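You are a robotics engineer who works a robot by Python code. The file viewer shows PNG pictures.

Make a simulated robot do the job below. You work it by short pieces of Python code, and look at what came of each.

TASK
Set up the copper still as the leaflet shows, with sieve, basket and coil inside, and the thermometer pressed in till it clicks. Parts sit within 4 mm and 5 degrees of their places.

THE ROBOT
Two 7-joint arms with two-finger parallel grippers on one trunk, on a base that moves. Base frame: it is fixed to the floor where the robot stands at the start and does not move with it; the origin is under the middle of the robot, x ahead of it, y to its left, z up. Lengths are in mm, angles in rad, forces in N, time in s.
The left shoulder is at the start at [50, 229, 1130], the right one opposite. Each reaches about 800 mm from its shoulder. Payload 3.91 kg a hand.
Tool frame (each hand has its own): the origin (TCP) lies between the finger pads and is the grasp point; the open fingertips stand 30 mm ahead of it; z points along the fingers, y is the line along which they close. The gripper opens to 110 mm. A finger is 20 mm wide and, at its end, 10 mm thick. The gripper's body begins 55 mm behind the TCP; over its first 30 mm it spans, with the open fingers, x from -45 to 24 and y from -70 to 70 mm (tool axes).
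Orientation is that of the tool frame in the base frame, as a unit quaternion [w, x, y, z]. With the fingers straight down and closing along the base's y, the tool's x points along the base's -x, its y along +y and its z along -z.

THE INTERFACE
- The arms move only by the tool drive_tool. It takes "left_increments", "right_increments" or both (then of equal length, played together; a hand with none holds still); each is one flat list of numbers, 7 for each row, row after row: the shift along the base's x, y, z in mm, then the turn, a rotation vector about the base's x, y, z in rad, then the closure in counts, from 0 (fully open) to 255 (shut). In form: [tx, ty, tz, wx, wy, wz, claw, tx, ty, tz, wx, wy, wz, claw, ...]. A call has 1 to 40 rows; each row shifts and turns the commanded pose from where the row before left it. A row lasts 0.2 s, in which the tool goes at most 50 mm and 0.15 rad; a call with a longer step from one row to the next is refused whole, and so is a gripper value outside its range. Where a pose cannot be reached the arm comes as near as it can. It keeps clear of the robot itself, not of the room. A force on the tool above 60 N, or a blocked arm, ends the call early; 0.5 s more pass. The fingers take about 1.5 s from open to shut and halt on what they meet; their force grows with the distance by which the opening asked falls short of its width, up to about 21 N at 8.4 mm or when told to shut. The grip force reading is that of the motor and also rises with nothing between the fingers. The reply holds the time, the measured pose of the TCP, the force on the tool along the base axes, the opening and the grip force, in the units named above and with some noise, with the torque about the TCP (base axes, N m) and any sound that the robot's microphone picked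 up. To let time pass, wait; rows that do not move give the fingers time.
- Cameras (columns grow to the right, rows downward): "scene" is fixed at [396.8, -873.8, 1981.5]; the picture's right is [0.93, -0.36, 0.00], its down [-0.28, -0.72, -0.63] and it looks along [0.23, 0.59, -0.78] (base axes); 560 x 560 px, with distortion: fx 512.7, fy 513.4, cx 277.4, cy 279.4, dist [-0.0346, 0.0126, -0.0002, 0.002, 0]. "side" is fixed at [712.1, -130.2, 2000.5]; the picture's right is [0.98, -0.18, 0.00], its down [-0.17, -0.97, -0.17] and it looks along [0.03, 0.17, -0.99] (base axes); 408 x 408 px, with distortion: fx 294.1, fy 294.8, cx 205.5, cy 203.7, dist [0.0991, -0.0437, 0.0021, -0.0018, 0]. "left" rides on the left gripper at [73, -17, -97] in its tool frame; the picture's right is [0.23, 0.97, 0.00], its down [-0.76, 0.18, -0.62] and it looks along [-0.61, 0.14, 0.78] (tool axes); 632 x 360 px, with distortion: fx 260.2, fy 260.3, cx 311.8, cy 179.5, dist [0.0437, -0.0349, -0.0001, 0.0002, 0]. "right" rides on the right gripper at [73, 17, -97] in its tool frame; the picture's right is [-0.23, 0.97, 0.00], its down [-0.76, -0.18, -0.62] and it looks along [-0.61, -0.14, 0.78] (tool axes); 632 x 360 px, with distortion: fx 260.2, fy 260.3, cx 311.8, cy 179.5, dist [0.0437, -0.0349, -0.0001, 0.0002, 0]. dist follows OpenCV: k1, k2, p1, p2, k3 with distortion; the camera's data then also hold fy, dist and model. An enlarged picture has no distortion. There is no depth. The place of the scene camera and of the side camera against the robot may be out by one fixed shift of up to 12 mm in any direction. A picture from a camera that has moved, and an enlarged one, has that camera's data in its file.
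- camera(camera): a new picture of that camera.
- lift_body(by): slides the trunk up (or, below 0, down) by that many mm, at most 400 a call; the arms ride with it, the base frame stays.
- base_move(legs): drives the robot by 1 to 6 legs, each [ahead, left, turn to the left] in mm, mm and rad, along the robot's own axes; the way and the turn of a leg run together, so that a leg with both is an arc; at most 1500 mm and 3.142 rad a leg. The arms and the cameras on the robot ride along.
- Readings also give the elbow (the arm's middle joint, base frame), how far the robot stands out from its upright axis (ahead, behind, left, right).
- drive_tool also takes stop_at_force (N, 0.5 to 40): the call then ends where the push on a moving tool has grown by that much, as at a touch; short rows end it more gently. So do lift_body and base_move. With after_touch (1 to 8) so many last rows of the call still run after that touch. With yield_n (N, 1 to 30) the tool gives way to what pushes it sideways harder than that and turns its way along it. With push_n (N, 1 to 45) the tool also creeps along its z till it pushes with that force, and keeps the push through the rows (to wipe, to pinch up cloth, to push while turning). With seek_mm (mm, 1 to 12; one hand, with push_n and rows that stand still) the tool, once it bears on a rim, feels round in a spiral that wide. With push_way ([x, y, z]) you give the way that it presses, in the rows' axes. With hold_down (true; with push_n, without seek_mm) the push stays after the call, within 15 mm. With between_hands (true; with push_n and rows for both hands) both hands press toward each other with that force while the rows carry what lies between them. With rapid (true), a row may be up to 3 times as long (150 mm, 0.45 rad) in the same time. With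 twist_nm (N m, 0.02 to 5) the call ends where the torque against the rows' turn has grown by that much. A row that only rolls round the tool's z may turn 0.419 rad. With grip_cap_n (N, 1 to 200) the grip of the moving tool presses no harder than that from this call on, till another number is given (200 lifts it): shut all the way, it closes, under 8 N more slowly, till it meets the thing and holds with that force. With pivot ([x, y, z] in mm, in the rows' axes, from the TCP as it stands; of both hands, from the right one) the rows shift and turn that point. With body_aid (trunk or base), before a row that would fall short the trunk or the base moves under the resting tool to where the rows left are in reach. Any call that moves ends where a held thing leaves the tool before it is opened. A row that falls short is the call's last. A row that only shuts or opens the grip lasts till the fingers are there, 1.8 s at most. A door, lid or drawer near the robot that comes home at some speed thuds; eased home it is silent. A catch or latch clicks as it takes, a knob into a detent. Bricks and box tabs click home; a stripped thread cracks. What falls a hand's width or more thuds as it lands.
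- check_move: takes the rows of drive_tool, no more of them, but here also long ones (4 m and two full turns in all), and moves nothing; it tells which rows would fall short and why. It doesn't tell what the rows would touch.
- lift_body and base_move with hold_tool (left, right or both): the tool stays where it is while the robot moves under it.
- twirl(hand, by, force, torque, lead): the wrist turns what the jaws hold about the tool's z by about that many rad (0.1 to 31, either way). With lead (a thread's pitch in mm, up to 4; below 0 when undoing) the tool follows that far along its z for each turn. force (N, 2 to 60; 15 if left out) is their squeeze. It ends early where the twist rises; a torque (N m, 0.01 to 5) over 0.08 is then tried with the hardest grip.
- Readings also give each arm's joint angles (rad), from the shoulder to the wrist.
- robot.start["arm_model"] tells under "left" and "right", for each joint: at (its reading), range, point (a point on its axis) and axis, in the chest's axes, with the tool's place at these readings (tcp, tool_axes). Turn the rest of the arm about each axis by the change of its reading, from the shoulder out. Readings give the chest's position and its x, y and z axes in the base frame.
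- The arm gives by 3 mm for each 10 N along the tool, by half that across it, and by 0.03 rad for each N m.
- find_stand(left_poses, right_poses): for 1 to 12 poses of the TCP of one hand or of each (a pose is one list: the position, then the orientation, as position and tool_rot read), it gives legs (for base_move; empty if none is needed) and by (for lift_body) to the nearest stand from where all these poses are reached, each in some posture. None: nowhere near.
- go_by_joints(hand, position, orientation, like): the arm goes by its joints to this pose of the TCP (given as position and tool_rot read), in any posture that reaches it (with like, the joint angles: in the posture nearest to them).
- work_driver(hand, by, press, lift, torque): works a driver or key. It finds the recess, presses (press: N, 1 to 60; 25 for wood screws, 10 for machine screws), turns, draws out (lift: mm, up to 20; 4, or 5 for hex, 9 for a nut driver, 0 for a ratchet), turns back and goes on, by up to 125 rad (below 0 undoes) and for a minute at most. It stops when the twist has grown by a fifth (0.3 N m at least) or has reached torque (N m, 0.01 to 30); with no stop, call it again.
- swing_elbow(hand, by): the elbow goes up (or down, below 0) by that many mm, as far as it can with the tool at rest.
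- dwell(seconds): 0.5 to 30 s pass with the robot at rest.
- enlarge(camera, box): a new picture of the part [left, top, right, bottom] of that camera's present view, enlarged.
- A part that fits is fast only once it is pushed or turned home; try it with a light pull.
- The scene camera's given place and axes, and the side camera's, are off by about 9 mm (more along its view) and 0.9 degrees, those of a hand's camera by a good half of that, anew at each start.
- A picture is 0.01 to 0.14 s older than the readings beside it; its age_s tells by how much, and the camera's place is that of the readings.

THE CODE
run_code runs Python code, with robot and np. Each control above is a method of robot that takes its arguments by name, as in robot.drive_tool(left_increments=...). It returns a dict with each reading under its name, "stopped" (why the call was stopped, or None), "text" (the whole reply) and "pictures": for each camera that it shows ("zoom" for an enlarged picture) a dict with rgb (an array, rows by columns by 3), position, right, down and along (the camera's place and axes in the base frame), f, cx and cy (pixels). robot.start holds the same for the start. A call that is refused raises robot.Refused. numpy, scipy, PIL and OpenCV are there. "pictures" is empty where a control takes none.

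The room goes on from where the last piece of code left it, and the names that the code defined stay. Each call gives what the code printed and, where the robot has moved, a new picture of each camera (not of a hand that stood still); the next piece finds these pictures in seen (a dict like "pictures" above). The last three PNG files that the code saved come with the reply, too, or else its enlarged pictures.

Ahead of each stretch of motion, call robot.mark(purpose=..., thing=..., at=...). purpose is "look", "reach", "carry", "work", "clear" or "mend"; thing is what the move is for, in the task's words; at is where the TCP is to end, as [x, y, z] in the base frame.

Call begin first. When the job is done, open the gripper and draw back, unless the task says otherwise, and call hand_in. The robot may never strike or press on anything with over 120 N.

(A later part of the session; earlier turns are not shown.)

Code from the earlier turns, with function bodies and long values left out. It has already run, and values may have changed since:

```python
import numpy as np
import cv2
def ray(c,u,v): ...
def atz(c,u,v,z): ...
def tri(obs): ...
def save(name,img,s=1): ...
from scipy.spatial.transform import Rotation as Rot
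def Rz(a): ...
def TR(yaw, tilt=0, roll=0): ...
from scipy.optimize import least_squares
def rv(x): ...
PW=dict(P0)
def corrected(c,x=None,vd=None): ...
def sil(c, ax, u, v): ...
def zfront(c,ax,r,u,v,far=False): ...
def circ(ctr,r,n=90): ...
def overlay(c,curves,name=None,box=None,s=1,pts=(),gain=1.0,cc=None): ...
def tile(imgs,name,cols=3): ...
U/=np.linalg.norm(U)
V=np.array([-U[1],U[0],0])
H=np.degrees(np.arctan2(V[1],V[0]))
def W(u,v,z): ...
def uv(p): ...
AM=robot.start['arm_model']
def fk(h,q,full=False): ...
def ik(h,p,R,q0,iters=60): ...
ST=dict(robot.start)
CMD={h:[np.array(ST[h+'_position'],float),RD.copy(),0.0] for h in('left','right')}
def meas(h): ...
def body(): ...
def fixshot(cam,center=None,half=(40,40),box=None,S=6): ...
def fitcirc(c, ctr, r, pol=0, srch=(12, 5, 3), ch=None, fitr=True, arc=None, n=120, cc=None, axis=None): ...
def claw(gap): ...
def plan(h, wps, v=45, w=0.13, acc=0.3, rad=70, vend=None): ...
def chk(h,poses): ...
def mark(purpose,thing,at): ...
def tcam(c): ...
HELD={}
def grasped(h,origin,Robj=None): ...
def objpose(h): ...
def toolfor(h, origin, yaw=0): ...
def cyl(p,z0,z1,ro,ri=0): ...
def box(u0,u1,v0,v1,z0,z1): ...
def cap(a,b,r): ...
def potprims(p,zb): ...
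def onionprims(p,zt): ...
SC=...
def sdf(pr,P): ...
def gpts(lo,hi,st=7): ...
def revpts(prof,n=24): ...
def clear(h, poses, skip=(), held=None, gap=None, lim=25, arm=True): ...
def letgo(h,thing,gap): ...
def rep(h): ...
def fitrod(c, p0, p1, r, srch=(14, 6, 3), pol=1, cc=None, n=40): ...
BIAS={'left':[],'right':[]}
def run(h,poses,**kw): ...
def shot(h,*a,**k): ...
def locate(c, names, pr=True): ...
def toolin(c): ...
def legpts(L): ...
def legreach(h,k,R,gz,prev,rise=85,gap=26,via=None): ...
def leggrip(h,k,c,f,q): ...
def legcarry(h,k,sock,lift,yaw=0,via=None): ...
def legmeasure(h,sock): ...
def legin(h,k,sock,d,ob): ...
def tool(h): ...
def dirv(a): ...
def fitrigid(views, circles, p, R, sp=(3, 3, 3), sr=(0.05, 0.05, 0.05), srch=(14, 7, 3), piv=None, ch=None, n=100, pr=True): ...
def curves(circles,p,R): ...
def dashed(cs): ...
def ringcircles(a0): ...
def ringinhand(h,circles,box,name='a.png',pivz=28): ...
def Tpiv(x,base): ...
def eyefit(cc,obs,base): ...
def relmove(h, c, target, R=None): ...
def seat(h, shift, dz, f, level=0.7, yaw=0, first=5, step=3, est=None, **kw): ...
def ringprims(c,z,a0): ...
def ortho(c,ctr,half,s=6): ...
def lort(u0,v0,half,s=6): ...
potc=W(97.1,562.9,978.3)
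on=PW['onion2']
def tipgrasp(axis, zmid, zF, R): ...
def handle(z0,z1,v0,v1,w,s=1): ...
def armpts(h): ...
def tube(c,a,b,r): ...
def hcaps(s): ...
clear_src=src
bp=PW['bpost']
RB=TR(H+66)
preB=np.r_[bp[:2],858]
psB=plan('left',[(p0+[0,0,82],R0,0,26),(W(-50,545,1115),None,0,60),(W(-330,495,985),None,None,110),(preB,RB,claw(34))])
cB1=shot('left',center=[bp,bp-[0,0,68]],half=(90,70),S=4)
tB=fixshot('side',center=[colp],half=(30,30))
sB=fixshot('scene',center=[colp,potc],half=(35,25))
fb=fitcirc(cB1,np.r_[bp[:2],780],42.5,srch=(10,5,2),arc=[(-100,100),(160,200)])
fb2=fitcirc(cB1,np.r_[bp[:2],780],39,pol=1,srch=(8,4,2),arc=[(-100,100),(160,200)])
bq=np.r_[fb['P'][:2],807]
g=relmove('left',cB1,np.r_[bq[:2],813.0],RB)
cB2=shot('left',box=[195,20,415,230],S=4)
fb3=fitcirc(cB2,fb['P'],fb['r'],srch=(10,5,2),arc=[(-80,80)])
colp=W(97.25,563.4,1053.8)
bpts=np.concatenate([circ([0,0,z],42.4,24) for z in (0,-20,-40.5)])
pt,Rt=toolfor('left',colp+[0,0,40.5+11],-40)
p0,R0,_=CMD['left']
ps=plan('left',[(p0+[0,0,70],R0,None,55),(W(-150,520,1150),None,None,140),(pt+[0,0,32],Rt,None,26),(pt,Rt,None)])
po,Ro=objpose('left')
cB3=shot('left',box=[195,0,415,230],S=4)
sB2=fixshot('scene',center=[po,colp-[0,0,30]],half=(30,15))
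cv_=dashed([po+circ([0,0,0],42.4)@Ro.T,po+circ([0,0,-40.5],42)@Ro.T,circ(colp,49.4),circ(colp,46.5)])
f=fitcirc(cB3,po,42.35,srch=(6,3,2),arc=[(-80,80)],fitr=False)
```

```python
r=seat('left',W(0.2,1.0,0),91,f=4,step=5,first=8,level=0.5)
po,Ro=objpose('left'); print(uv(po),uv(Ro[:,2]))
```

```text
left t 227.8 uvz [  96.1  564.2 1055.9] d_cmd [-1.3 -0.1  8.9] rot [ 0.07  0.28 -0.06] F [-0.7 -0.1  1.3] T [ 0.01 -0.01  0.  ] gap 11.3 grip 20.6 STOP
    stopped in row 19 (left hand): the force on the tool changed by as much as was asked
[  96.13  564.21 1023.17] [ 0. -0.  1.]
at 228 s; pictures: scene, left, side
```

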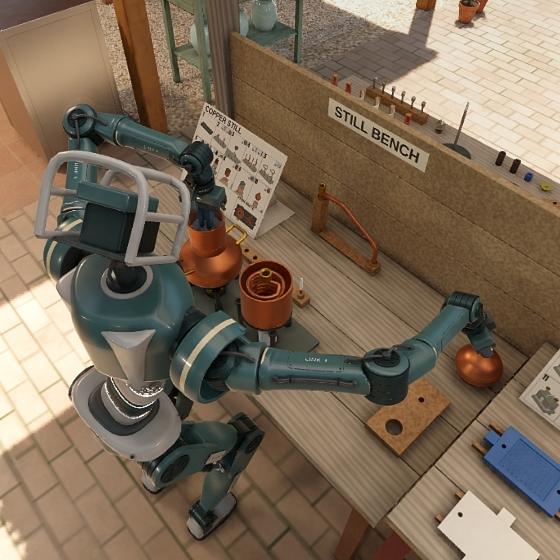

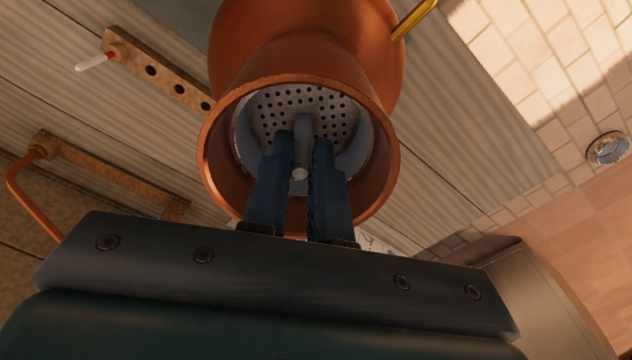

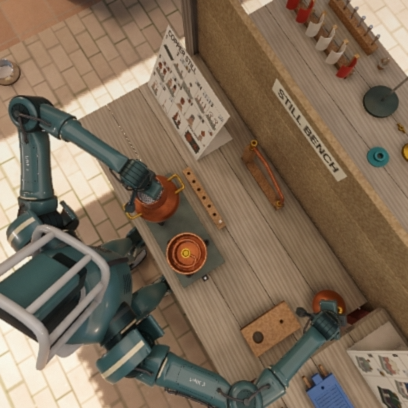

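```python
r=letgo('left','basket',28)
SC['col']=[cyl(colp,978,1053.8,49.4,45),cyl(colp,983,1023,42.4),cyl(colp,983,1051,6)]
th=PW['th']; print(uv(th))
cT=shot('left',box=[50,15,160,85],S=6)
sT=fixshot('scene',center=[th,th-[0,0,100]],half=(20,20)); tT=fixshot('side',center=[th,th-[0,0,100]],half=(20,20))
cv_=dashed([circ(th,4),circ(np.r_[th[:2],776],11),circ(np.r_[th[:2],762],11)])
tile([overlay(cT,cv_,None,s=1.5,gain=1.3),overlay(sT,cv_,None,s=1.6,gain=1.3)],'a.png',2)
at=PW['armtop']
sP=fixshot('scene',center=[at,W(356,988,740),W(116,988,740)],half=(15,15)); save('b.png',cv2.resize(sP['rgb'],None,fx=2,fy=2,interpolation=cv2.INTER_CUBIC))
tP=fixshot('side',center=[at,W(356,988,740),W(116,988,740)],half=(15,15)); save('c.png',cv2.resize(tP['rgb'],None,fx=2,fy=2,interpolation=cv2.INTER_CUBIC))
```

```text
left t 228.3 uvz [  96.1  564.2 1055.8] d_cmd [-1.3 -0.1 -0.1] rot [ 0.07  0.28 -0.06] F [-0.6 -0.3  0.1] T [-0.02 -0.   -0.01] gap 28.1 grip 0.2 
[293.67 733.43 848.06]
at 228 s; pictures: scene, left, side, a.png, b.png, c.png
```

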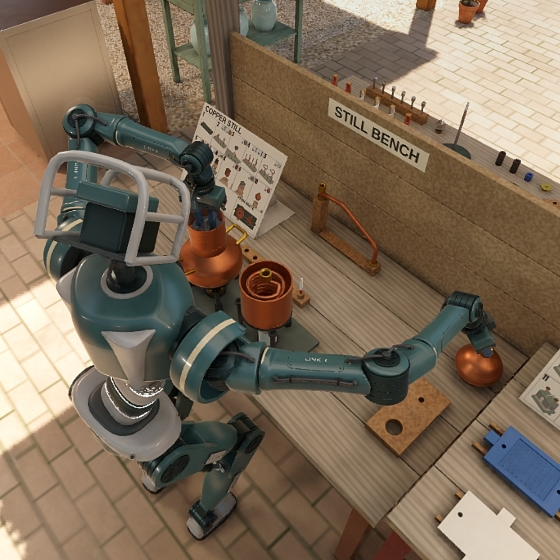

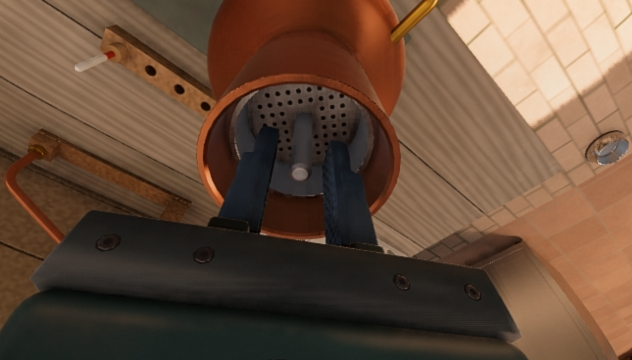

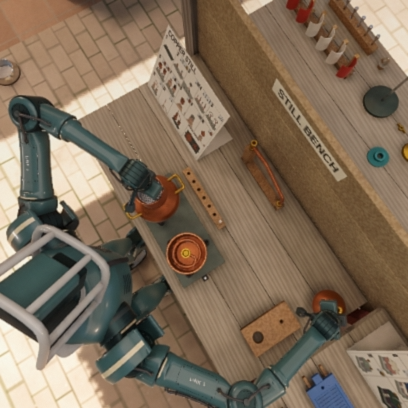

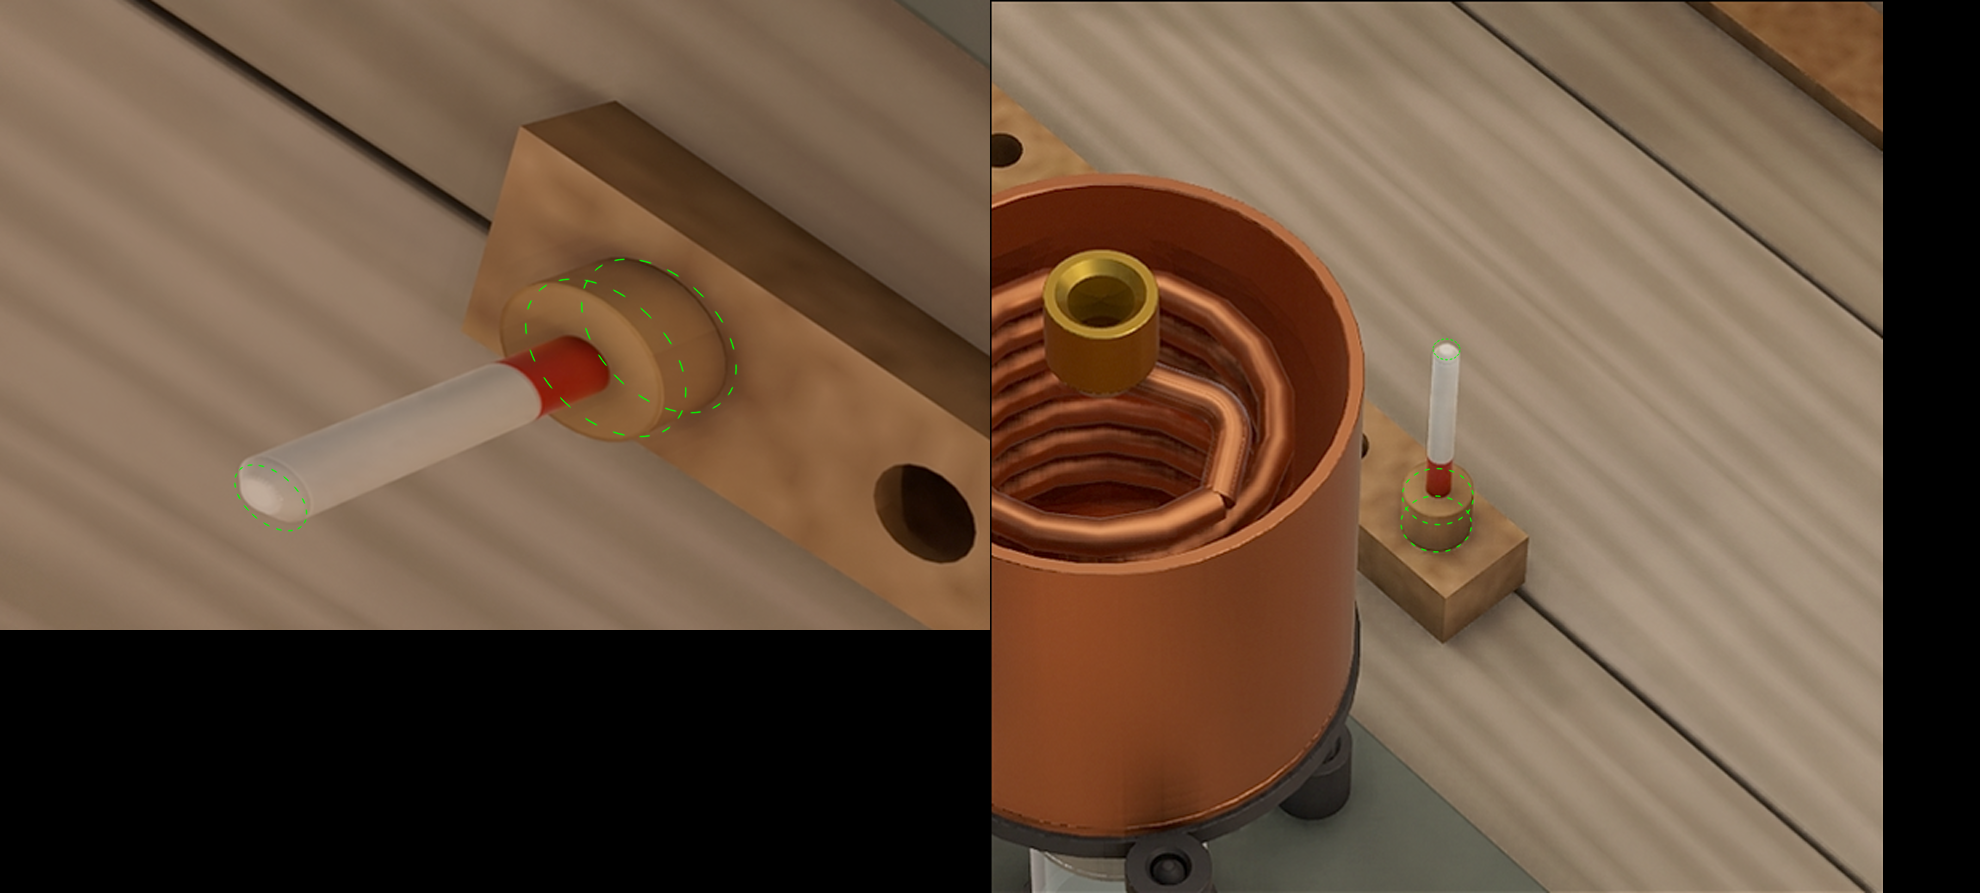

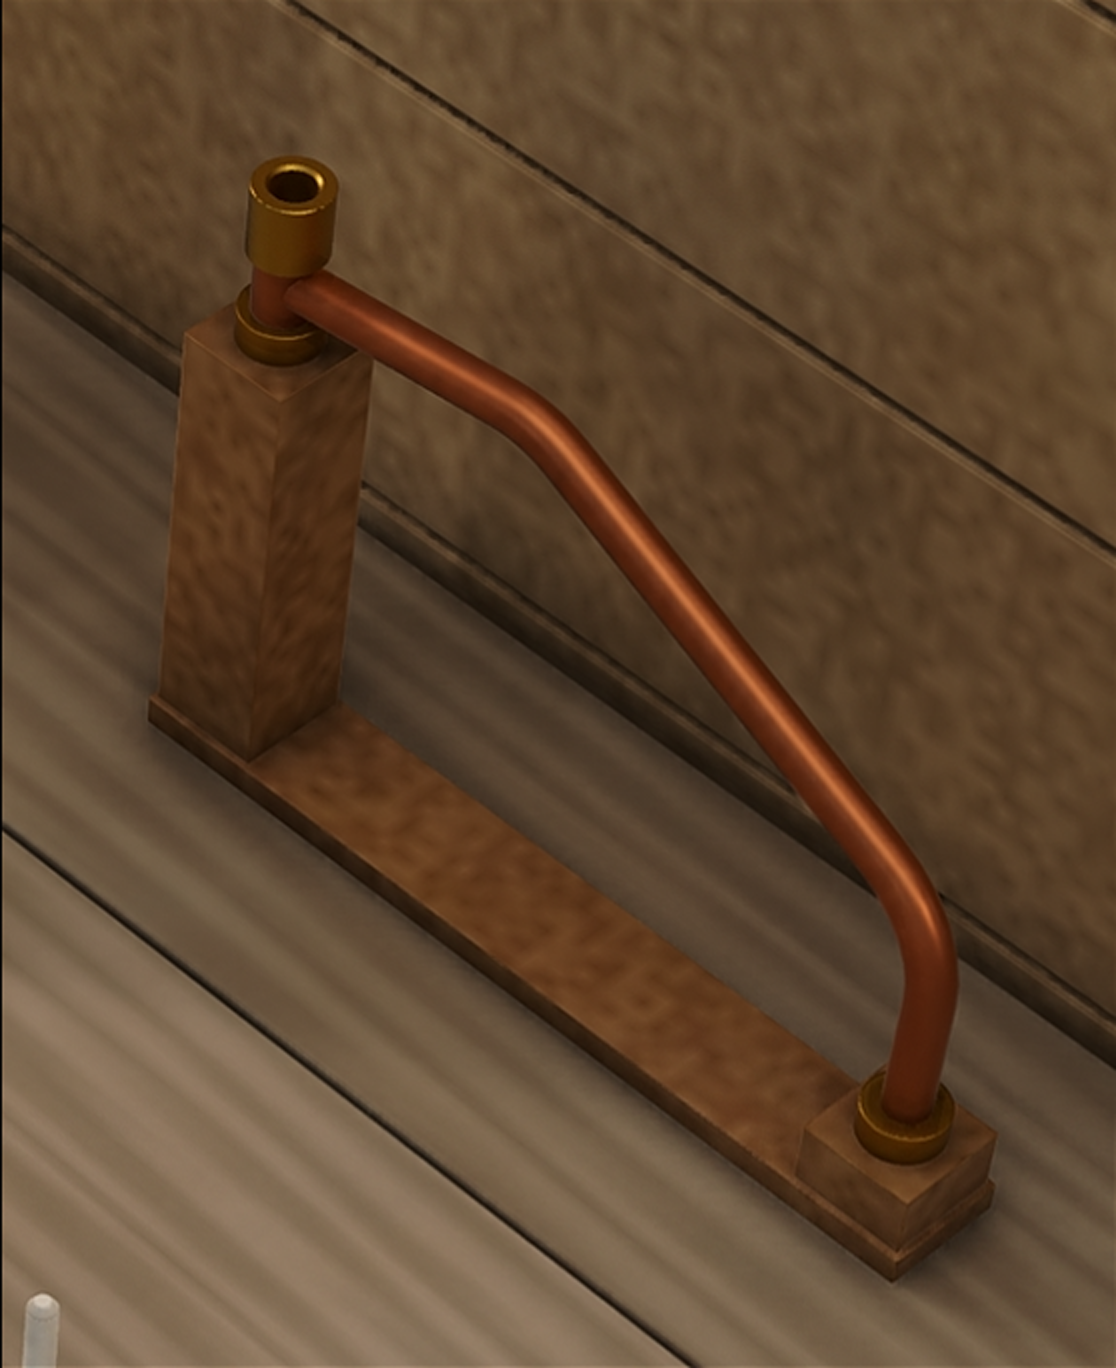

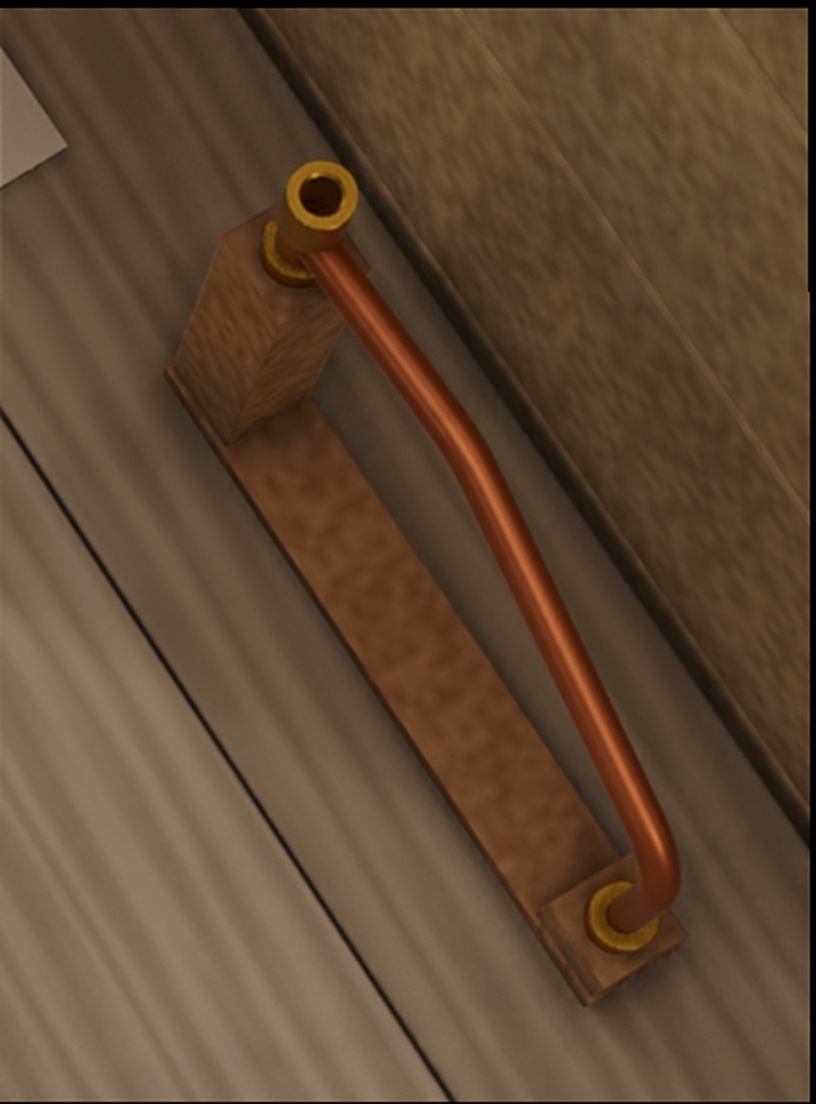

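```python
cs=corrected(sP); ct=corrected(tP)
A_,e=tri([(cs,294/2,183/2),(ct,321/2,195/2)]); print('socket top',uv(A_),e)
B_,e=tri([(cs,905/2,1104/2),(ct,620/2,913/2)]); print('low flange top',uv(B_),e)
def onplane(c,u,v,p0,n):
    o,d=ray(c,u,v); return o+d*np.dot(p0-o,n)/np.dot(d,n)
e1=np.r_[(B_-A_)[:2],0]; L_=np.linalg.norm(e1); e1/=L_; n_=np.cross([0,0,1],e1); print('span',L_,'yaw',np.degrees(np.arctan2(e1@V,e1@U)))
for nm,c,pts in (('scene',cs,[(330,303),(420,352),(500,393),(540,422),(580,478),(680,606),(780,736),(860,840),(905,895),(927,945),(928,1000),(914,1080)]),('side',ct,[(330,272),(400,365),(455,437),(480,477),(540,610),(600,738),(648,835),(660,875),(640,905)])):
    print(nm,[(round((onplane(c,u/2,v/2,A_,n_)-A_)@e1,1),round(onplane(c,u/2,v/2,A_,n_)[2],1)) for u,v in pts])
print('tall flange: top',zfront(sP,A_,12.5,277/2,339/2),'bottom',zfront(sP,A_,12.5,277/2,365/2),'socket bottom',zfront(sP,A_,11.4,288/2,277/2))
print('low flange: top',zfront(sP,B_,12.5,903/2,1141/2),'bottom',zfront(sP,B_,12.5,900/2,1164/2))
print(sil(sP,B_,857/2,1108/2),sil(sP,B_,954/2,1108/2),sil(sP,B_,890/2,1070/2),sil(sP,B_,942/2,1070/2),sil(sP,A_,235/2,320/2),sil(sP,A_,249/2,190/2),sil(sP,A_,339/2,190/2),sil(sP,A_,267/2,184/2),sil(sP,A_,322/2,184/2))
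print('cork top',zfront(sT,th,10.5,(1437-990)/1.6,516/1.6),'cork bottom',zfront(sT,th,10.5,(1435-990)/1.6,548/1.6))
```

```text
socket top [117.1  987.96 937.26] [0.2, 0.2]
low flange top [356.26 988.33 777.58] [0.6, 0.6]
span 239.16572676039556 yaw 0.08665166702207515
scene [(np.float64(16.5), np.float64(907.1)), (np.float64(48.6), np.float64(911.5)), (np.float64(76.5), np.float64(916.1)), (np.float64(90.6), np.float64(915.7)), (np.float64(105.8), np.float64(906.8)), (np.float64(143.1), np.float64(888.5)), (np.float64(180.4), np.float64(869.7)), (np.float64(210.1), np.float64(854.6)), (np.float64(226.6), np.float64(847.3)), (np.float64(236.0), np.float64(836.3)), (np.float64(239.8), np.float64(818.6)), (np.float64(240.9), np.float64(788.6))]
side [(np.float64(15.1), np.float64(902.7)), (np.float64(54.5), np.float64(908.3)), (np.float64(84.7), np.float64(913.3)), (np.float64(99.7), np.float64(911.6)), (np.float64(143.8), np.float64(887.4)), (np.float64(188.0), np.float64(865.2)), (np.float64(222.8), np.float64(850.2)), (np.float64(235.9), np.float64(837.1)), (np.float64(240.4), np.float64(800.4))]
tall flange: top 894.7 bottom 885.7 socket bottom 915.3
low flange: top 777.3 bottom 768.1
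(11.3, 772.7) (13.1, 780.4) (5.0, 789.5) (7.9, 793.6) (12.1, 889.3) (11.3, 933.9) (12.0, 936.2) (6.7, 936.3) (7.4, 937.7)
cork top 779.3 cork bottom 762.9
at 228 s; pictures: none, as the robot has not moved
```

```python
PA=W(116.7,988.0,0); E1=U.copy()
def pp(e,z): return PA+E1*e+[0,0,z]
pipeline=[(0,904),(88,918),(236,843),(240,825),(240,777)]
def pipeprims(o):   # o: place of the tall flange's underside
    f=lambda e,z:o+U*e+[0,0,z-885.7]
    return [cap(f(*pipeline[i]),f(*pipeline[i+1]),7) for i in range(4)]+[cyl(o,o[2],o[2]+51.5,12),cyl(f(240,0),o[2]-117.6,o[2]-108,12)]
SC['pipe']=pipeprims(pp(0,885.7))
SC['pstand']=[('box',np.array([98,970,740.]),np.array([135,1006,885.7])),('box',np.array([98,970,740.]),np.array([375,1006,748.])),('box',np.array([338,970,740.]),np.array([375,1006,768.]))]
ploc=lambda e,z:U*e+[0,0,z-885.7]
pipepts=np.concatenate([np.linspace(ploc(*pipeline[i]),ploc(*pipeline[i+1]),8) for i in range(4)]+[circ(ploc(0,z),r_,8) for z,r_ in((937,12),(885.7,12),(868,7))]+[circ(ploc(240,z),r_,8) for z,r_ in((768,12),(750,7))])
exec(clear_src.replace("def clear(","def clear_(").replace("    print('clear:'","    if QUIET[0]: return best,np.array(qs),pts\n    print('clear:'"))
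QUIET=[True]
class hypo:
    def __init__(s,z=None,st=None): s.z=z; s.st=st
    def __enter__(s):
        s.sv=(dict(ST),{k:[v[0].copy(),v[1].copy(),v[2]] for k,v in CMD.items()},dict(SC),dict(HELD),{k:list(v) for k,v in BIAS.items()})
        if s.st is not None: ST['chest position']=list(s.st[0]); ST['chest axes']=s.st[1].T.tolist()
        if s.z is not None: ST['chest position']=list(ST['chest position'][:2])+[s.z]
        BIAS['left']=[];BIAS['right']=[]
    def __exit__(s,*a):
        for d,o in zip((ST,CMD,SC,HELD,BIAS),s.sv): d.clear(); d.update(o)
def vrun(h,nm,wps,pr=True,**kw):
    ps=plan(h,wps); best,qs,pts=clear_(h,ps,lim=40,**kw); cp=np.array(ST['chest position']); Rc=np.array(ST['chest axes']).T
    err=max(np.linalg.norm(Rc@fk(h,q)[0]+cp-x[0])+200*Rot.from_matrix(Rc@fk(h,q)[1]@x[1].T).magnitude() for q,x in zip(qs,ps))
    rg=np.array(AM[h]['range']); mg=np.minimum(qs-rg[:,0],rg[:,1]-qs).min(0)
    ST[h+'_joint angles']=list(qs[-1]); CMD[h]=[ps[-1][0],ps[-1][1],ps[-1][2]]
    if pr: print(f' {nm:9s} err {err:.1f} margin {mg.min():.2f}(j{mg.argmin()+1}) q',qs[-1].round(2),'el',uv(pts[3]).round(),'|',', '.join(f'{k}-{n} {v[0]:.0f}@{v[1]}' for (k,n),v in sorted(best.items(),key=lambda x:x[1])[:6]))
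    return best,qs,err
aP=U*0.892+np.array([0,0,-0.452]); GP=pp(121,918-(121-88)*75/148)
def pipeR(yaw,tilt):
    z=(-U*np.sin(np.radians(yaw))+V*np.cos(np.radians(yaw)))*np.sin(np.radians(tilt))+[0,0,-np.cos(np.radians(tilt))]
    y=np.cross(z,aP); y/=np.linalg.norm(y); x=np.cross(y,z)
    if x@U>0: x,y=-x,-y
    return np.c_[x,y,z]
onp=W(97.2,563.2,1164)
def trial(z,yaw,tilt,st=None):
    with hypo(z=z,st=st):
        print('chest',z,'yaw',yaw,'tilt',tilt)
        SC.pop('onion'); SC['onion']=[cyl(onp,1142,1164,14.4),cyl(onp,1118,1142,40),cyl(onp,1054,1118,62)]
        Ron=TR(H+15,30); p=tipgrasp(onp,1153,1147.5,Ron)
        cp=np.array(ST['chest position']); Rc=np.array(ST['chest axes']).T
        ST['right_joint angles']=list(ik('right',Rc.T@(p-cp),Rc.T@Ron,[2.46,-0.07,-1.66,1.58,-1.17,1.36,-1.73])[0]); CMD['right']=[p,Ron,claw(50)]
        Rp=pipeR(yaw,tilt); g=GP-Rp[:,2]*13
        vrun('right','to pipe',[(p-Ron[:,2]*40+[0,0,20],Ron,None,40),(W(260,740,1170),None,None,100),(g-Rp[:,2]*70,Rp,claw(40),30),(g,Rp,claw(36))])
        grasped_=HELD.__setitem__('right',(Rp.T@(pp(0,885.7)-g),Rp.T)); SC.pop('pipe'); CMD['right'][2]=255
        d=W(97.2,563,1164)-pp(0,885.7)
        vrun('right','carry',[(g+[0,0,45],Rp,None,20),(g+d*[0.45,0.45,0]+[0,0,300],None,None,120),(g+d+[0,0,45],None,None,20),(g+d+[0,0,26],Rp,None)],held=pipepts,gap=13)
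        vrun('right','seat',[(g+d,Rp,None)],gap=13)
for z,yaw,tilt in ((1115,15,52),(1180,15,55),(1180,22,60),(1230,22,62)): trial(z,yaw,tilt)
```

```text
chest 1115 yaw 15 tilt 52
 to pipe   err 0.1 margin 0.32(j2) q [ 1.64  0.1  -2.14  0.86 -2.    0.54  0.09] el [ 467.  621. 1126.] | fing-onion 11@0.0, fing-pipe 12@1.0, fore-cond 66@1.0, elbow-cond 74@1.0, upper-cond 75@1.0
 carry     err 0.1 margin 0.26(j1) q [ 2.7   0.31 -1.65  2.12 -1.41  1.35  0.67] el [ 552.  450. 1387.] | held-pstand -5@0.0, held-coil 7@1.0, held-onion 8@1.0, held-table 23@0.0, fore-cond 74@0.0
 seat      err 0.0 margin 0.27(j1) q [ 2.69  0.29 -1.68  2.18 -1.46  1.32  0.75] el [ 545.  455. 1386.] | 
chest 1180 yaw 15 tilt 55
 to pipe   err 0.1 margin 0.29(j2) q [ 1.47  0.08 -2.09  0.76 -2.31  0.48  0.29] el [ 459.  617. 1138.] | fing-onion 11@0.0, fing-pipe 12@1.0, fore-cond 66@1.0, fore-coil 74@1.0
 carry     err 0.1 margin 0.22(j4) q [ 2.47  0.25 -1.6   2.29 -1.68  1.48  0.93] el [ 526.  507. 1419.] | held-pstand -5@0.0, held-coil 7@1.0, held-onion 8@1.0, held-table 23@0.0, fore-cond 74@0.0
 seat      err 0.0 margin 0.17(j4) q [ 2.44  0.21 -1.64  2.34 -1.75  1.47  1.01] el [ 514.  515. 1414.] | 
chest 1180 yaw 22 tilt 60
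 to pipe   err 0.1 margin 0.14(j5) q [ 1.4   0.16 -1.96  0.82 -2.59  0.37  0.4 ] el [ 485.  616. 1121.] | fing-onion 11@0.0, fing-pipe 12@1.0, fore-cond 63@1.0, wrist-cond 72@0.8, fore-coil 75@1.0
 carry     err 0.1 margin 0.12(j4) q [ 2.36  0.31 -1.54  2.39 -1.87  1.52  0.96] el [ 540.  532. 1394.] | held-pstand -5@0.0, held-coil 7@1.0, held-onion 8@1.0, held-table 23@0.0, fore-cond 72@0.0
 seat      err 0.0 margin 0.08(j4) q [ 2.32  0.27 -1.59  2.43 -1.94  1.53  1.04] el [ 528.  540. 1387.] | 
chest 1230 yaw 22 tilt 62
 to pipe   err 14.3 margin 0.01(j5) q [ 1.18  0.11 -1.64  0.63 -2.85  0.31  0.28] el [ 469.  597. 1110.] | fing-onion 11@0.0, fing-pipe 12@1.0, fore-cond 44@1.0, elbow-cond 47@1.0, fore-coil 54@1.0, elbow-coil 57@1.0
 carry     err 0.1 margin 0.03(j6) q [ 1.8   0.19 -1.37  2.48 -2.26  1.97  0.87] el [ 494.  613. 1305.] | held-pstand -5@0.0, held-coil 7@1.0, held-onion 8@1.0, held-table 23@0.0, fore-cond 54@0.0, elbow-cond 59@0.0
 seat      err 0.0 margin 0.01(j4) q [ 1.77  0.18 -1.47  2.5  -2.34  1.97  0.91] el [ 490.  616. 1292.] |
at 228 s; pictures: none, as the robot has not moved
```

```python
tc=tcam(cT); print({k:(np.round(v,2) if k!='rgb' else 0) for k,v in tc.items() if k in('position','right','down','along','f','cx','cy')})
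def viewpx(p,R,X):
    d=(np.atleast_2d(X)-p)@R-np.array([73,-17,-97.]); a=d@np.array([-0.61,0.14,0.78]); return np.c_[312+260*(d@np.array([0.23,0.97,0]))/a,180+260*(d@np.array([-0.76,0.18,-0.62]))/a,a]
tg=np.array([W(97,563,1050),W(97,563,1165),W(97,563,1250)])
cp=np.array(ST['chest position']); Rc=np.array(ST['chest axes']).T; q0=np.array(ST['left_joint angles']); rg=np.array(AM['left']['range']); res=[]
p0,R0,_=CMD['left']
for u in (-220,-170,-120):
  for v in (440,480,520):
    for z in (1120,1170):
      for yaw in (-40,-25,-10):
        for tilt in (30,45,60):
            p=W(u,v,z); R=TR(H+yaw,tilt); px=viewpx(p,R,tg)
            if (px[:,2]<0).any() or px[:,0].min()<50 or px[:,0].max()>200 or px[:,1].min()<20 or px[:,1].max()>200: continue
            q=q0.copy(); w=Rot.from_matrix(R@R0.T).as_rotvec()
            for s_ in np.linspace(0,1,8)[1:]: q,e,er=ik('left',Rc.T@(p0+(p-p0)*s_-cp),Rc.T@rv(w*s_)@R0,q)
            m=np.minimum(q-rg[:,0],rg[:,1]-q).min()
            if e<1 and er<0.01: res.append((round(m,2),u,v,z,yaw,tilt,px[:,:2].round().tolist(),q.round(2)))
res.sort(key=lambda x:-x[0])
for x in res[:10]: print(x)
```

```text
{'position': array([  79.87,  -12.02, -101.6 ]), 'right': array([0.23, 0.97, 0.  ]), 'down': array([-0.76,  0.18, -0.62]), 'along': array([-0.61,  0.14,  0.78]), 'f': np.float64(1561.2), 'cx': np.float64(1570.8), 'cy': np.float64(987.0)}
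at 228 s; pictures: none, as the robot has not moved
```

```python
print(SC['ringB'],SC['cond'],SC['rack'],sep='\n')
def trial2(yaw,tilt,zpick=1115,zins=1250,yaw2=None):
    with hypo(z=zpick):
        print('yaw',yaw,'tilt',tilt,'chest',zpick,zins)
        SC['onion']=[cyl(onp,1142,1164,14.4),cyl(onp,1118,1142,40),cyl(onp,1054,1118,62)]; SC['pipe']=pipeprims(W(97.2,563,1164))
        Rp=pipeR(15,52); g=GP-Rp[:,2]*13+W(97.2,563,1164)-pp(0,885.7)
        cp=np.array(ST['chest position']); Rc=np.array(ST['chest axes']).T
        ST['right_joint angles']=list(ik('right',Rc.T@(g-cp),Rc.T@Rp,[2.69,0.29,-1.68,2.18,-1.46,1.32,0.75])[0]); CMD['right']=[g,Rp,claw(36)]
        Rt=TR(H+yaw,tilt); gt=np.r_[th[:2],780]+Rt[:,0]*(-10 if tilt>5 else 0)-Rt[:,2]*30
        vrun('right','to th',[(g-Rp[:,2]*45+[0,0,10],Rp,None,30),(W(290,570,1260),None,None,50),(W(330,750,1170),None,None,90),(gt+[0,0,130]+V*10,Rt,None,40),(gt,Rt,claw(28))],skip=('th',))
        SC.pop('th')
        vrun('right','up',[(gt+[0,0,60],Rt,None,30),(gt+W(-20,10,330),Rt,None)],gap=8)
        dz=zins-zpick; ST['chest position']=list(cp[:2])+[zins]; CMD['right'][0]=CMD['right'][0]+[0,0,dz]
        Q=Rz(np.radians((yaw if yaw2 is None else yaw2)-yaw)); R2=Q@Rt; g2=W(97.2,563,1232)+Q@(gt-np.r_[th[:2],780])
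        vrun('right','over',[(g2+W(30,30,70),R2,None,30),(g2+[0,0,35],R2,None)],gap=8)
        vrun('right','in',[(g2,R2,None)],gap=8)
for a in ((-90,0,1115,1250,-60),(-130,0,1115,1250,-60),(-180,0,1115,1250,-120),(-180,15,1115,1250,-200),(-130,0,1200,1250,-90)): trial2(*a)
```

```text
[('cyl', array([ 646.48, -112.36]), 898.2, 904.2, 57, 68), ('cyl', array([718.32, -84.65]), 898.2, 904.2, 0, 11.5), ('cyl', array([586.56, -64.  ]), 898.2, 904.2, 0, 11.5), ('cyl', array([ 634.55, -188.43]), 898.2, 904.2, 0, 11.5)]
[('cyl', array([ 646.48, -112.36]), 893, 1019.5, 62, 65.6), ('cyl', array([ 646.48, -112.36]), 893, 908, 0, 65.6)]
[('box', array([ 17., 716., 740.]), array([319., 750., 762.]))]
yaw -90 tilt 0 chest 1115 1250
 to th     err 0.1 margin 0.22(j1) q [ 1.66  0.33 -2.08  1.46 -1.42  1.11 -0.37] el [ 538.  619. 1132.] | fing-pipe 8@0.02, fing-rack 18@1.0, body-ringB 29@1.0, body-l5 34@1.0, fore-cond 34@1.0, fing-table 40@1.0
 up        err 0.0 margin 0.29(j6) q [ 2.14  0.25 -1.8   1.17 -1.04  1.72 -0.54] el [ 518.  576. 1276.] | body-ringB 29@0.0, fing-rack 31@0.0, body-l5 34@0.0, fore-cond 38@0.0, fore-coil 51@0.0, wrist-cond 55@0.0
 over      err 0.0 margin 0.23(j6) q [ 2.24 -0.16 -1.58  1.2  -0.91  1.69 -0.56] el [ 393.  537. 1439.] | 
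 in        err 0.0 margin 0.24(j2) q [ 2.2  -0.15 -1.62  1.29 -0.94  1.61 -0.52] el [ 396.  547. 1428.] | fing-pipe 16@1.0
yaw -130 tilt 0 chest 1115 1250
 to th     err 0.1 margin 0.22(j1) q [ 1.69  0.31 -2.13  1.46 -1.37  1.07  0.32] el [ 533.  619. 1141.] | fing-pipe 8@0.02, fing-rack 18@1.0, fore-cond 35@1.0, body-ringB 39@1.0, fing-table 40@1.0, fore-coil 49@1.0
 up        err 0.0 margin 0.31(j6) q [ 2.17  0.24 -1.85  1.17 -0.99  1.69  0.14] el [ 516.  572. 1283.] | fing-rack 31@0.0, fore-cond 39@0.0, body-ringB 39@0.0, fore-coil 52@0.0, wrist-cond 55@0.0, wrist-coil 70@0.0
 over      err 0.0 margin 0.21(j6) q [ 2.21 -0.16 -1.54  1.2  -0.95  1.72 -0.54] el [ 392.  543. 1431.] | 
 in        err 0.0 margin 0.24(j2) q [ 2.16 -0.15 -1.57  1.29 -0.98  1.64 -0.5 ] el [ 396.  553. 1419.] | fing-pipe 16@1.0
yaw -180 tilt 0 chest 1115 1250
 to th     err 0.0 margin 0.22(j1) q [ 1.74  0.28 -2.21  1.46 -1.31  1.01  1.18] el [ 525.  618. 1154.] | fing-pipe 8@0.02, fing-rack 18@1.0, fore-cond 36@1.0, body-ringB 39@1.0, fing-table 40@1.0, fore-coil 49@1.0
 up        err 0.0 margin 0.35(j6) q [ 2.21  0.23 -1.93  1.17 -0.93  1.66  0.99] el [ 513.  566. 1292.] | fing-rack 31@0.0, body-ringB 39@0.0, fore-cond 40@0.0, fore-coil 53@0.0, wrist-cond 55@0.0, wrist-coil 71@0.0
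 over      err 0.0 margin 0.24(j2) q [ 2.26 -0.16 -1.61  1.2  -0.88  1.68  0.48] el [ 393.  533. 1443.] | 
 in        err 0.0 margin 0.24(j2) q [ 2.22 -0.15 -1.64  1.29 -0.91  1.59  0.51] el [ 397.  543. 1433.] | fing-pipe 16@1.0
yaw -180 tilt 15 chest 1115 1250
 to th     err 0.0 margin 0.22(j1) q [ 1.66  0.23 -2.16  1.21 -1.02  1.23  0.91] el [ 509.  621. 1132.] | fing-pipe 8@0.02, fing-rack 18@1.0, fing-table 40@1.0, fore-cond 55@1.0, fore-coil 68@1.0
 up        err 0.1 margin 0.13(j6) q [ 2.13  0.13 -1.95  0.89 -0.76  1.88  0.87] el [ 480.  579. 1273.] | fing-rack 31@0.0, fore-cond 60@0.0, fore-coil 72@0.0
 over      err 0.0 margin 0.14(j6) q [ 2.34 -0.15 -1.82  1.14 -0.48  1.57  1.69] el [ 401.  524. 1457.] | 
 in        err 0.0 margin 0.26(j2) q [ 2.3  -0.13 -1.85  1.23 -0.5   1.48  1.69] el [ 404.  532. 1449.] | fing-pipe 16@1.0
yaw -130 tilt 0 chest 1200 1250
 to th     err 0.1 margin 0.16(j4) q [ 1.53  0.23 -2.22  1.31 -1.42  0.93  0.3 ] el [ 509.  621. 1177.] | fing-pipe 8@0.02, fing-rack 18@1.0, fore-cond 38@1.0, body-ringB 39@1.0, fing-table 40@1.0, fore-coil 51@1.0
 up        err 0.0 margin 0.35(j3) q [ 2.08  0.29 -1.94  1.35 -1.05  1.5   0.2 ] el [ 529.  586. 1342.] | fing-rack 31@0.0, body-ringB 39@0.0, fore-cond 44@0.0, wrist-cond 55@0.0, fore-coil 56@0.0, wrist-coil 71@0.0
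 over      err 0.0 margin 0.24(j2) q [ 2.27 -0.17 -1.61  1.2  -0.87  1.67 -0.05] el [ 393.  533. 1444.] | 
 in        err 0.0 margin 0.24(j2) q [ 2.22 -0.15 -1.65  1.29 -0.9   1.59 -0.02] el [ 397.  543. 1433.] | fing-pipe 16@1.0
at 228 s; pictures: none, as the robot has not moved
```

```python
res=[]; nv=0
tg=np.array([W(97,563,1060),W(97,563,1165),W(97,563,1240)])
for u in (-260,-200,-140):
  for v in (420,470,520):
    for z in (1130,1190,1240):
      for yaw in (-55,-40,-25,-10):
        for tilt in (30,45,60,72):
            p=W(u,v,z); R=TR(H+yaw,tilt); px=viewpx(p,R,tg)
            if (px[:,2]<0).any() or px[:,0].min()<35 or px[:,0].max()>205 or px[:,1].min()<20 or px[:,1].max()>200: continue
            nv+=1; q=q0.copy(); w=Rot.from_matrix(R@R0.T).as_rotvec()
            for s_ in np.linspace(0,1,8)[1:]: q,e,er=ik('left',Rc.T@(p0+(p-p0)*s_-cp),Rc.T@rv(w*s_)@R0,q)
            m=np.minimum(q-rg[:,0],rg[:,1]-q).min()
            if e<1 and er<0.01: res.append((round(m,2),u,v,z,yaw,tilt,px[:,:2].round().tolist(),q.round(2)))
res.sort(key=lambda x:-x[0]); print(nv,len(res))
for x in res[:12]: print(x)
```

```text
29 0
at 228 s; pictures: none, as the robot has not moved
```

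```python
def pen(q,wv=1):
    P,R,pts,axs=fk('left',q,True); P=Rc@P+cp; R=Rc@R; pts=pts@Rc.T+cp; px=viewpx(P,R,tg); b=uv(P); w_=uv(pts[5]); el=uv(pts[3]); h=lambda x:np.maximum(x,0)
    return np.r_[(q-q0)*0.5,h(0.35-(q-rg[:,0]))*20,h(0.35-(rg[:,1]-q))*20,h(70-px[:,0])/10,h(px[:,0]-195)/10,h(25-px[:,1])/10,h(px[:,1]-190)/10,h(100-px[:,2])/10,
        h(b[0]+110)/10,h(1050-b[2])/10,h(b[1]-660)/10,h(w_[0]+130)/10,h(el[0]+120)/10,h(150-el[1])/10,h(np.linalg.norm(P-tg[1])-330)/60]
rng=np.random.default_rng(0); out=[]
for k in range(12):
    s=least_squares(pen,np.clip(q0+rng.normal(0,0.5,7)*(k>0),rg[:,0]+0.1,rg[:,1]-0.1)); out.append((s.cost,s.x))
out.sort(key=lambda x:x[0])
for c_,q in out[:8:2]:
    P,R,pts,axs=fk('left',q,True); P=Rc@P+cp; R=Rc@R; pts=pts@Rc.T+cp
    print(round(c_,2),q.round(2),'tcp',uv(P).round(),'z',uv(R[:,2]).round(2),'x',uv(R[:,0]).round(2),'el',uv(pts[3]).round(),'wr',uv(pts[5]).round(),viewpx(P,R,tg)[:,:2].round().tolist(),'turn',np.degrees(Rot.from_matrix(R@R0.T).magnitude()).round())
```

```text
0.33 [ 2.27  1.71 -1.83  1.78  0.07  1.66 -1.09] tcp [-110.  454. 1231.] z [ 1.   -0.06  0.03] x [-0.03  0.03  1.  ] el [-265.  195. 1095.] wr [-299.  464. 1225.] [[195.0, 170.0], [195.0, 97.0], [195.0, 25.0]] turn 107.0
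0.33 [ 2.27  1.71 -1.83  1.78  0.07  1.66 -1.09] tcp [-110.  454. 1231.] z [ 1.   -0.06  0.03] x [-0.03  0.03  1.  ] el [-265.  195. 1095.] wr [-299.  464. 1225.] [[195.0, 170.0], [195.0, 97.0], [195.0, 25.0]] turn 107.0
0.33 [ 2.27  1.71 -1.83  1.78  0.07  1.66 -1.09] tcp [-110.  454. 1231.] z [ 1.   -0.06  0.03] x [-0.03  0.03  1.  ] el [-265.  195. 1095.] wr [-299.  464. 1225.] [[195.0, 170.0], [195.0, 97.0], [195.0, 25.0]] turn 107.0
0.34 [ 2.29  1.76 -1.34  2.16 -0.95  1.66 -2.65] tcp [-109.  462. 1180.] z [ 0.39  0.55 -0.74] x [ 0.08 -0.82 -0.57] el [-261.  178. 1091.] wr [-184.  358. 1319.] [[195.0, 25.0], [128.0, 97.0], [70.0, 159.0]] turn 51.0
at 228 s; pictures: none, as the robot has not moved
```

```python
q=out[6][1]; P,R=fk('left',q); Ppark=Rc@P+cp+W(-12,0,0); Rpark=Rc@R
Rpark=Rot.from_matrix(Rpark).as_matrix()
ps=plan('left',[(p0+[0,0,72],R0,None,30),(Ppark,Rpark,None)])
clear('left',ps); t=chk('left',ps); print(t)
if t.startswith('every'):
    mark('clear','basket',Ppark); r=run('left',ps); body()
    cV=shot('left',box=[40,0,260,200],S=4)
    overlay(cV,dashed([circ(colp,49.4),circ(onp,14.4),circ(onp+[0,0,51.5],11.6)]),'a.png',s=1.3,gain=1.3)
    tB=fixshot('side',center=[colp],half=(30,30)); overlay(tB,dashed([circ(colp,49.4),circ(colp-[0,0,30.6],42.4)]),'b.png',s=2.5,gain=1.3)
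```

```text
clear: fing-col 8.2@0.0
   rows 11 q end [ 2.52  1.77 -1.55  2.13 -0.98  1.72 -2.67] q7 -2.67 -1.55 elbow [-262.  186. 1081.]
every row is in reach
left t 230.9 uvz [-124.1  460.3 1178.4] d_cmd [-2.6 -2.  -1.2] rot [ 0.19 -0.06 -0.06] F [-0.1  0.4  0. ] T [-0.03  0.02 -0.03] gap 28.1 grip 0.0 
base uv [272.9 231.1] hd 7.6 chest z 1115.1 elbows [-262.  188. 1079.] [ 730.  510. 1149.] qL [2.527, 1.778, -1.543, 2.133, -0.972, 1.723, -2.674] qR [1.847, 1.065, -2.147, 1.105, -1.67, 0.934, -2.354]
at 231 s; pictures: scene, left, side, a.png, b.png
```

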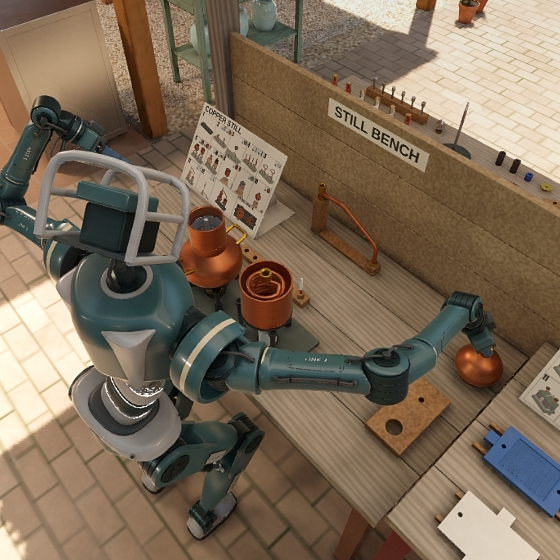

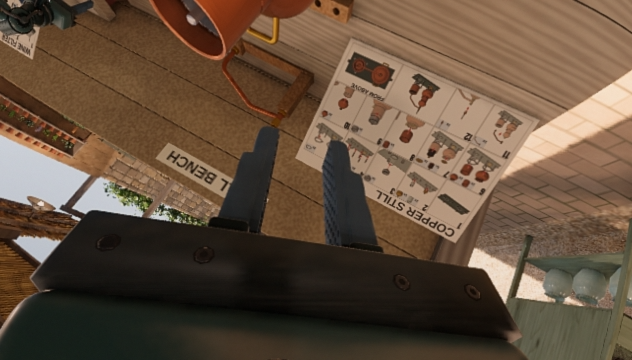

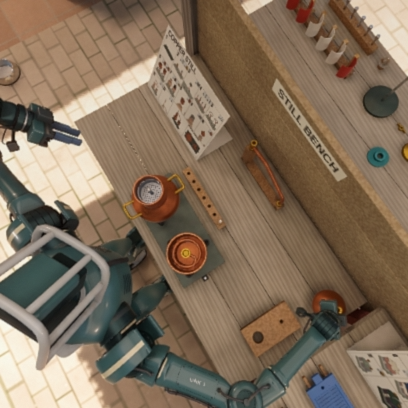

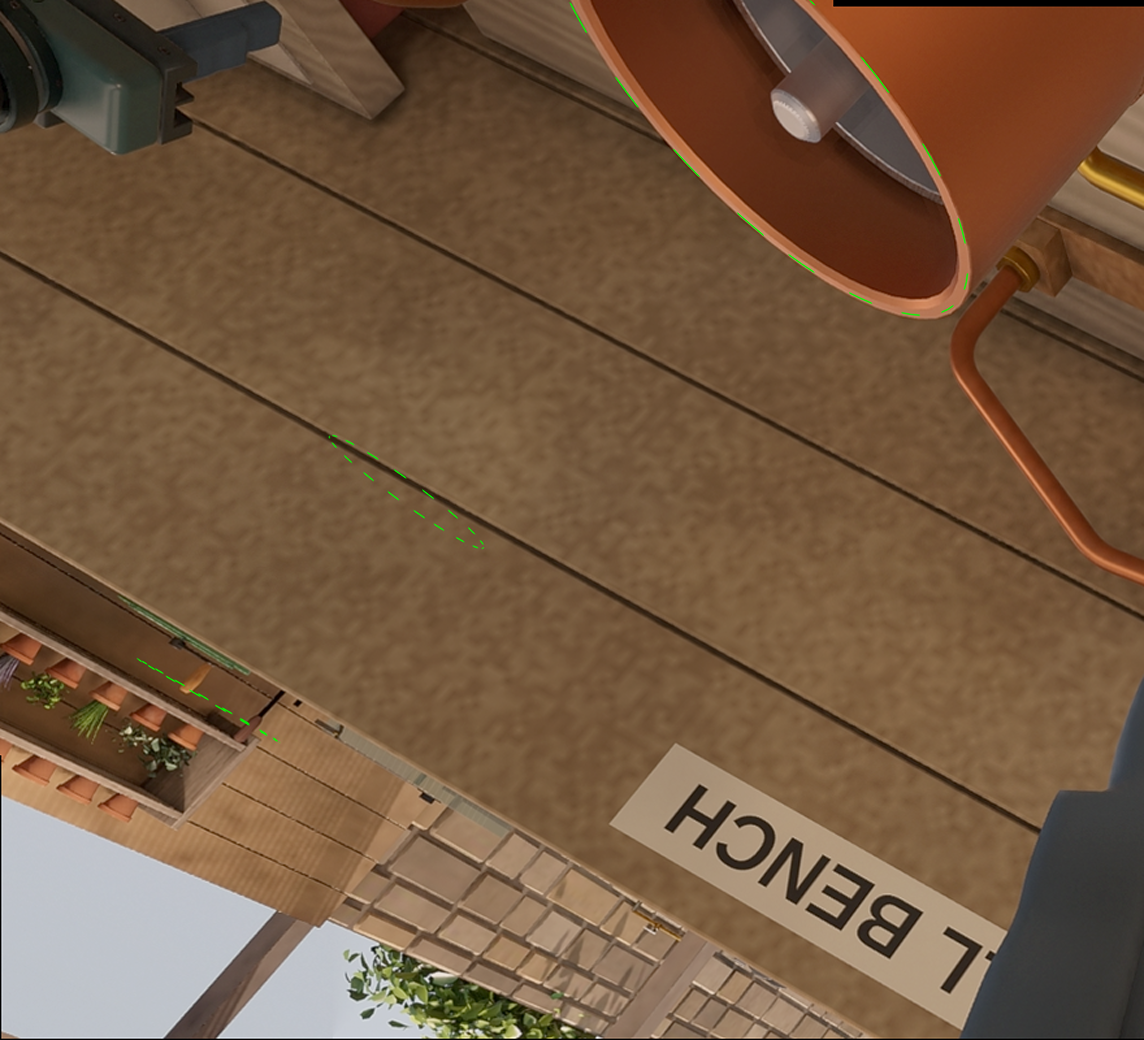

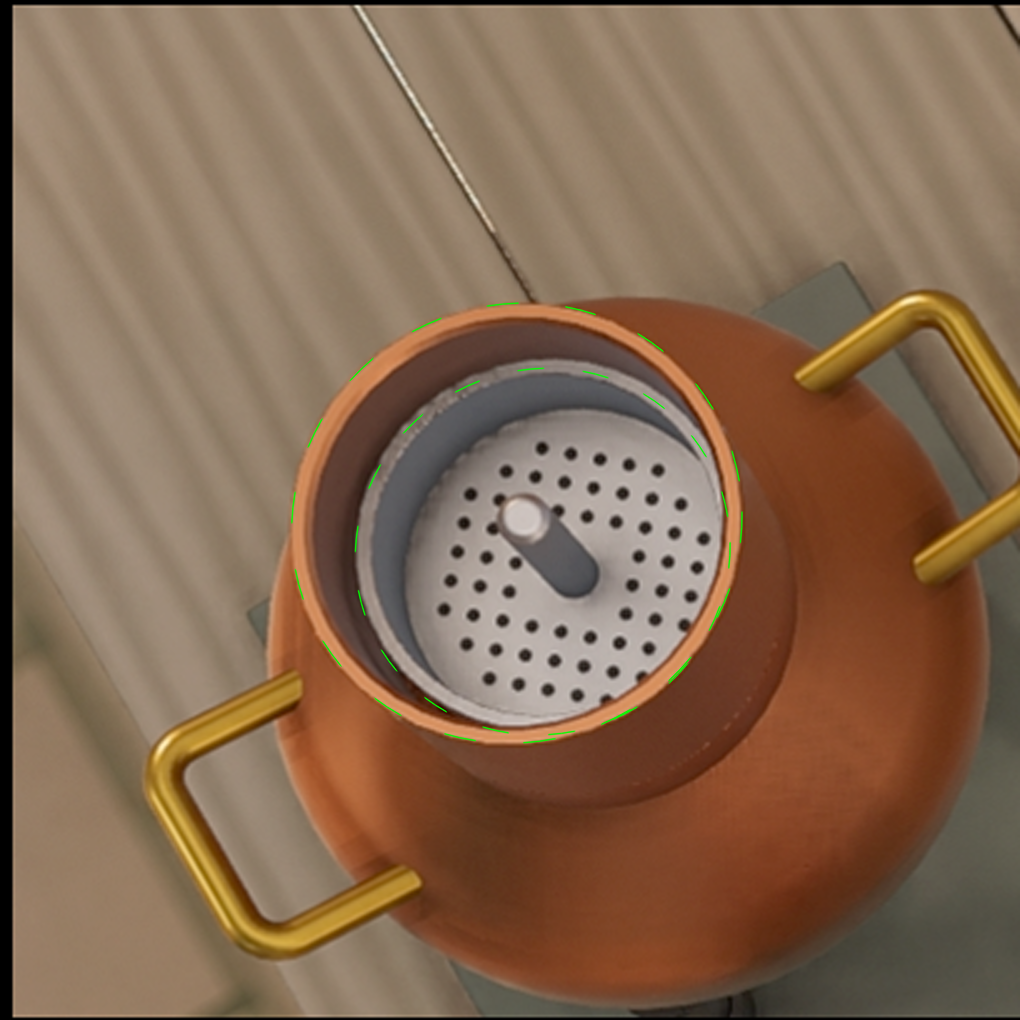

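```python
BIAS['right'].append(np.r_[meas('right')[0]-CMD['right'][0],Rot.from_matrix(meas('right')[1]@CMD['right'][1].T).as_rotvec()])
rep('right')
cO=shot('right',box=[215,0,420,160],S=5)
sO=fixshot('scene',center=[on,on-[0,0,120]],half=(35,20)); tO=fixshot('side',center=[on,on-[0,0,120]],half=(25,20))
for z in (862,863,864,865):
    f=fitcirc(cO,np.r_[on[:2],z],14.3,srch=(10,5,2)); print(z,uv(f['P']),round(f['r'],2),f['inl'])
overlay(cO,dashed([circ(on,14.3),circ(on-[0,0,22],14.3)]),'a.png',s=1.3,gain=1.3)
cv_=dashed([circ(on,14.3),circ(np.r_[on[:2],739.5],43),circ(np.r_[on[:2],754.5],49.4)])
overlay(sO,cv_,'b.png',s=1.8,gain=1.5)
```

```text
right t 230.9 uvz [771.7 881.3 920.6] d_cmd [ 1.1 -2.3  0.5] rot [ 0.05 -0.14 -0.02] F [ 0.1 -0.3  0.4] T [ 0.01  0.02 -0.02] gap 49.7 grip 0.1 
862 [791.6  917.51 862.  ] 14.6 0.8833333333333333
863 [790.76 916.31 863.  ] 14.46 0.875
864 [789.91 915.11 864.  ] 14.32 0.875
865 [789.6  916.28 865.  ] 13.03 0.30833333333333335
at 231 s; pictures: a.png, b.png
```

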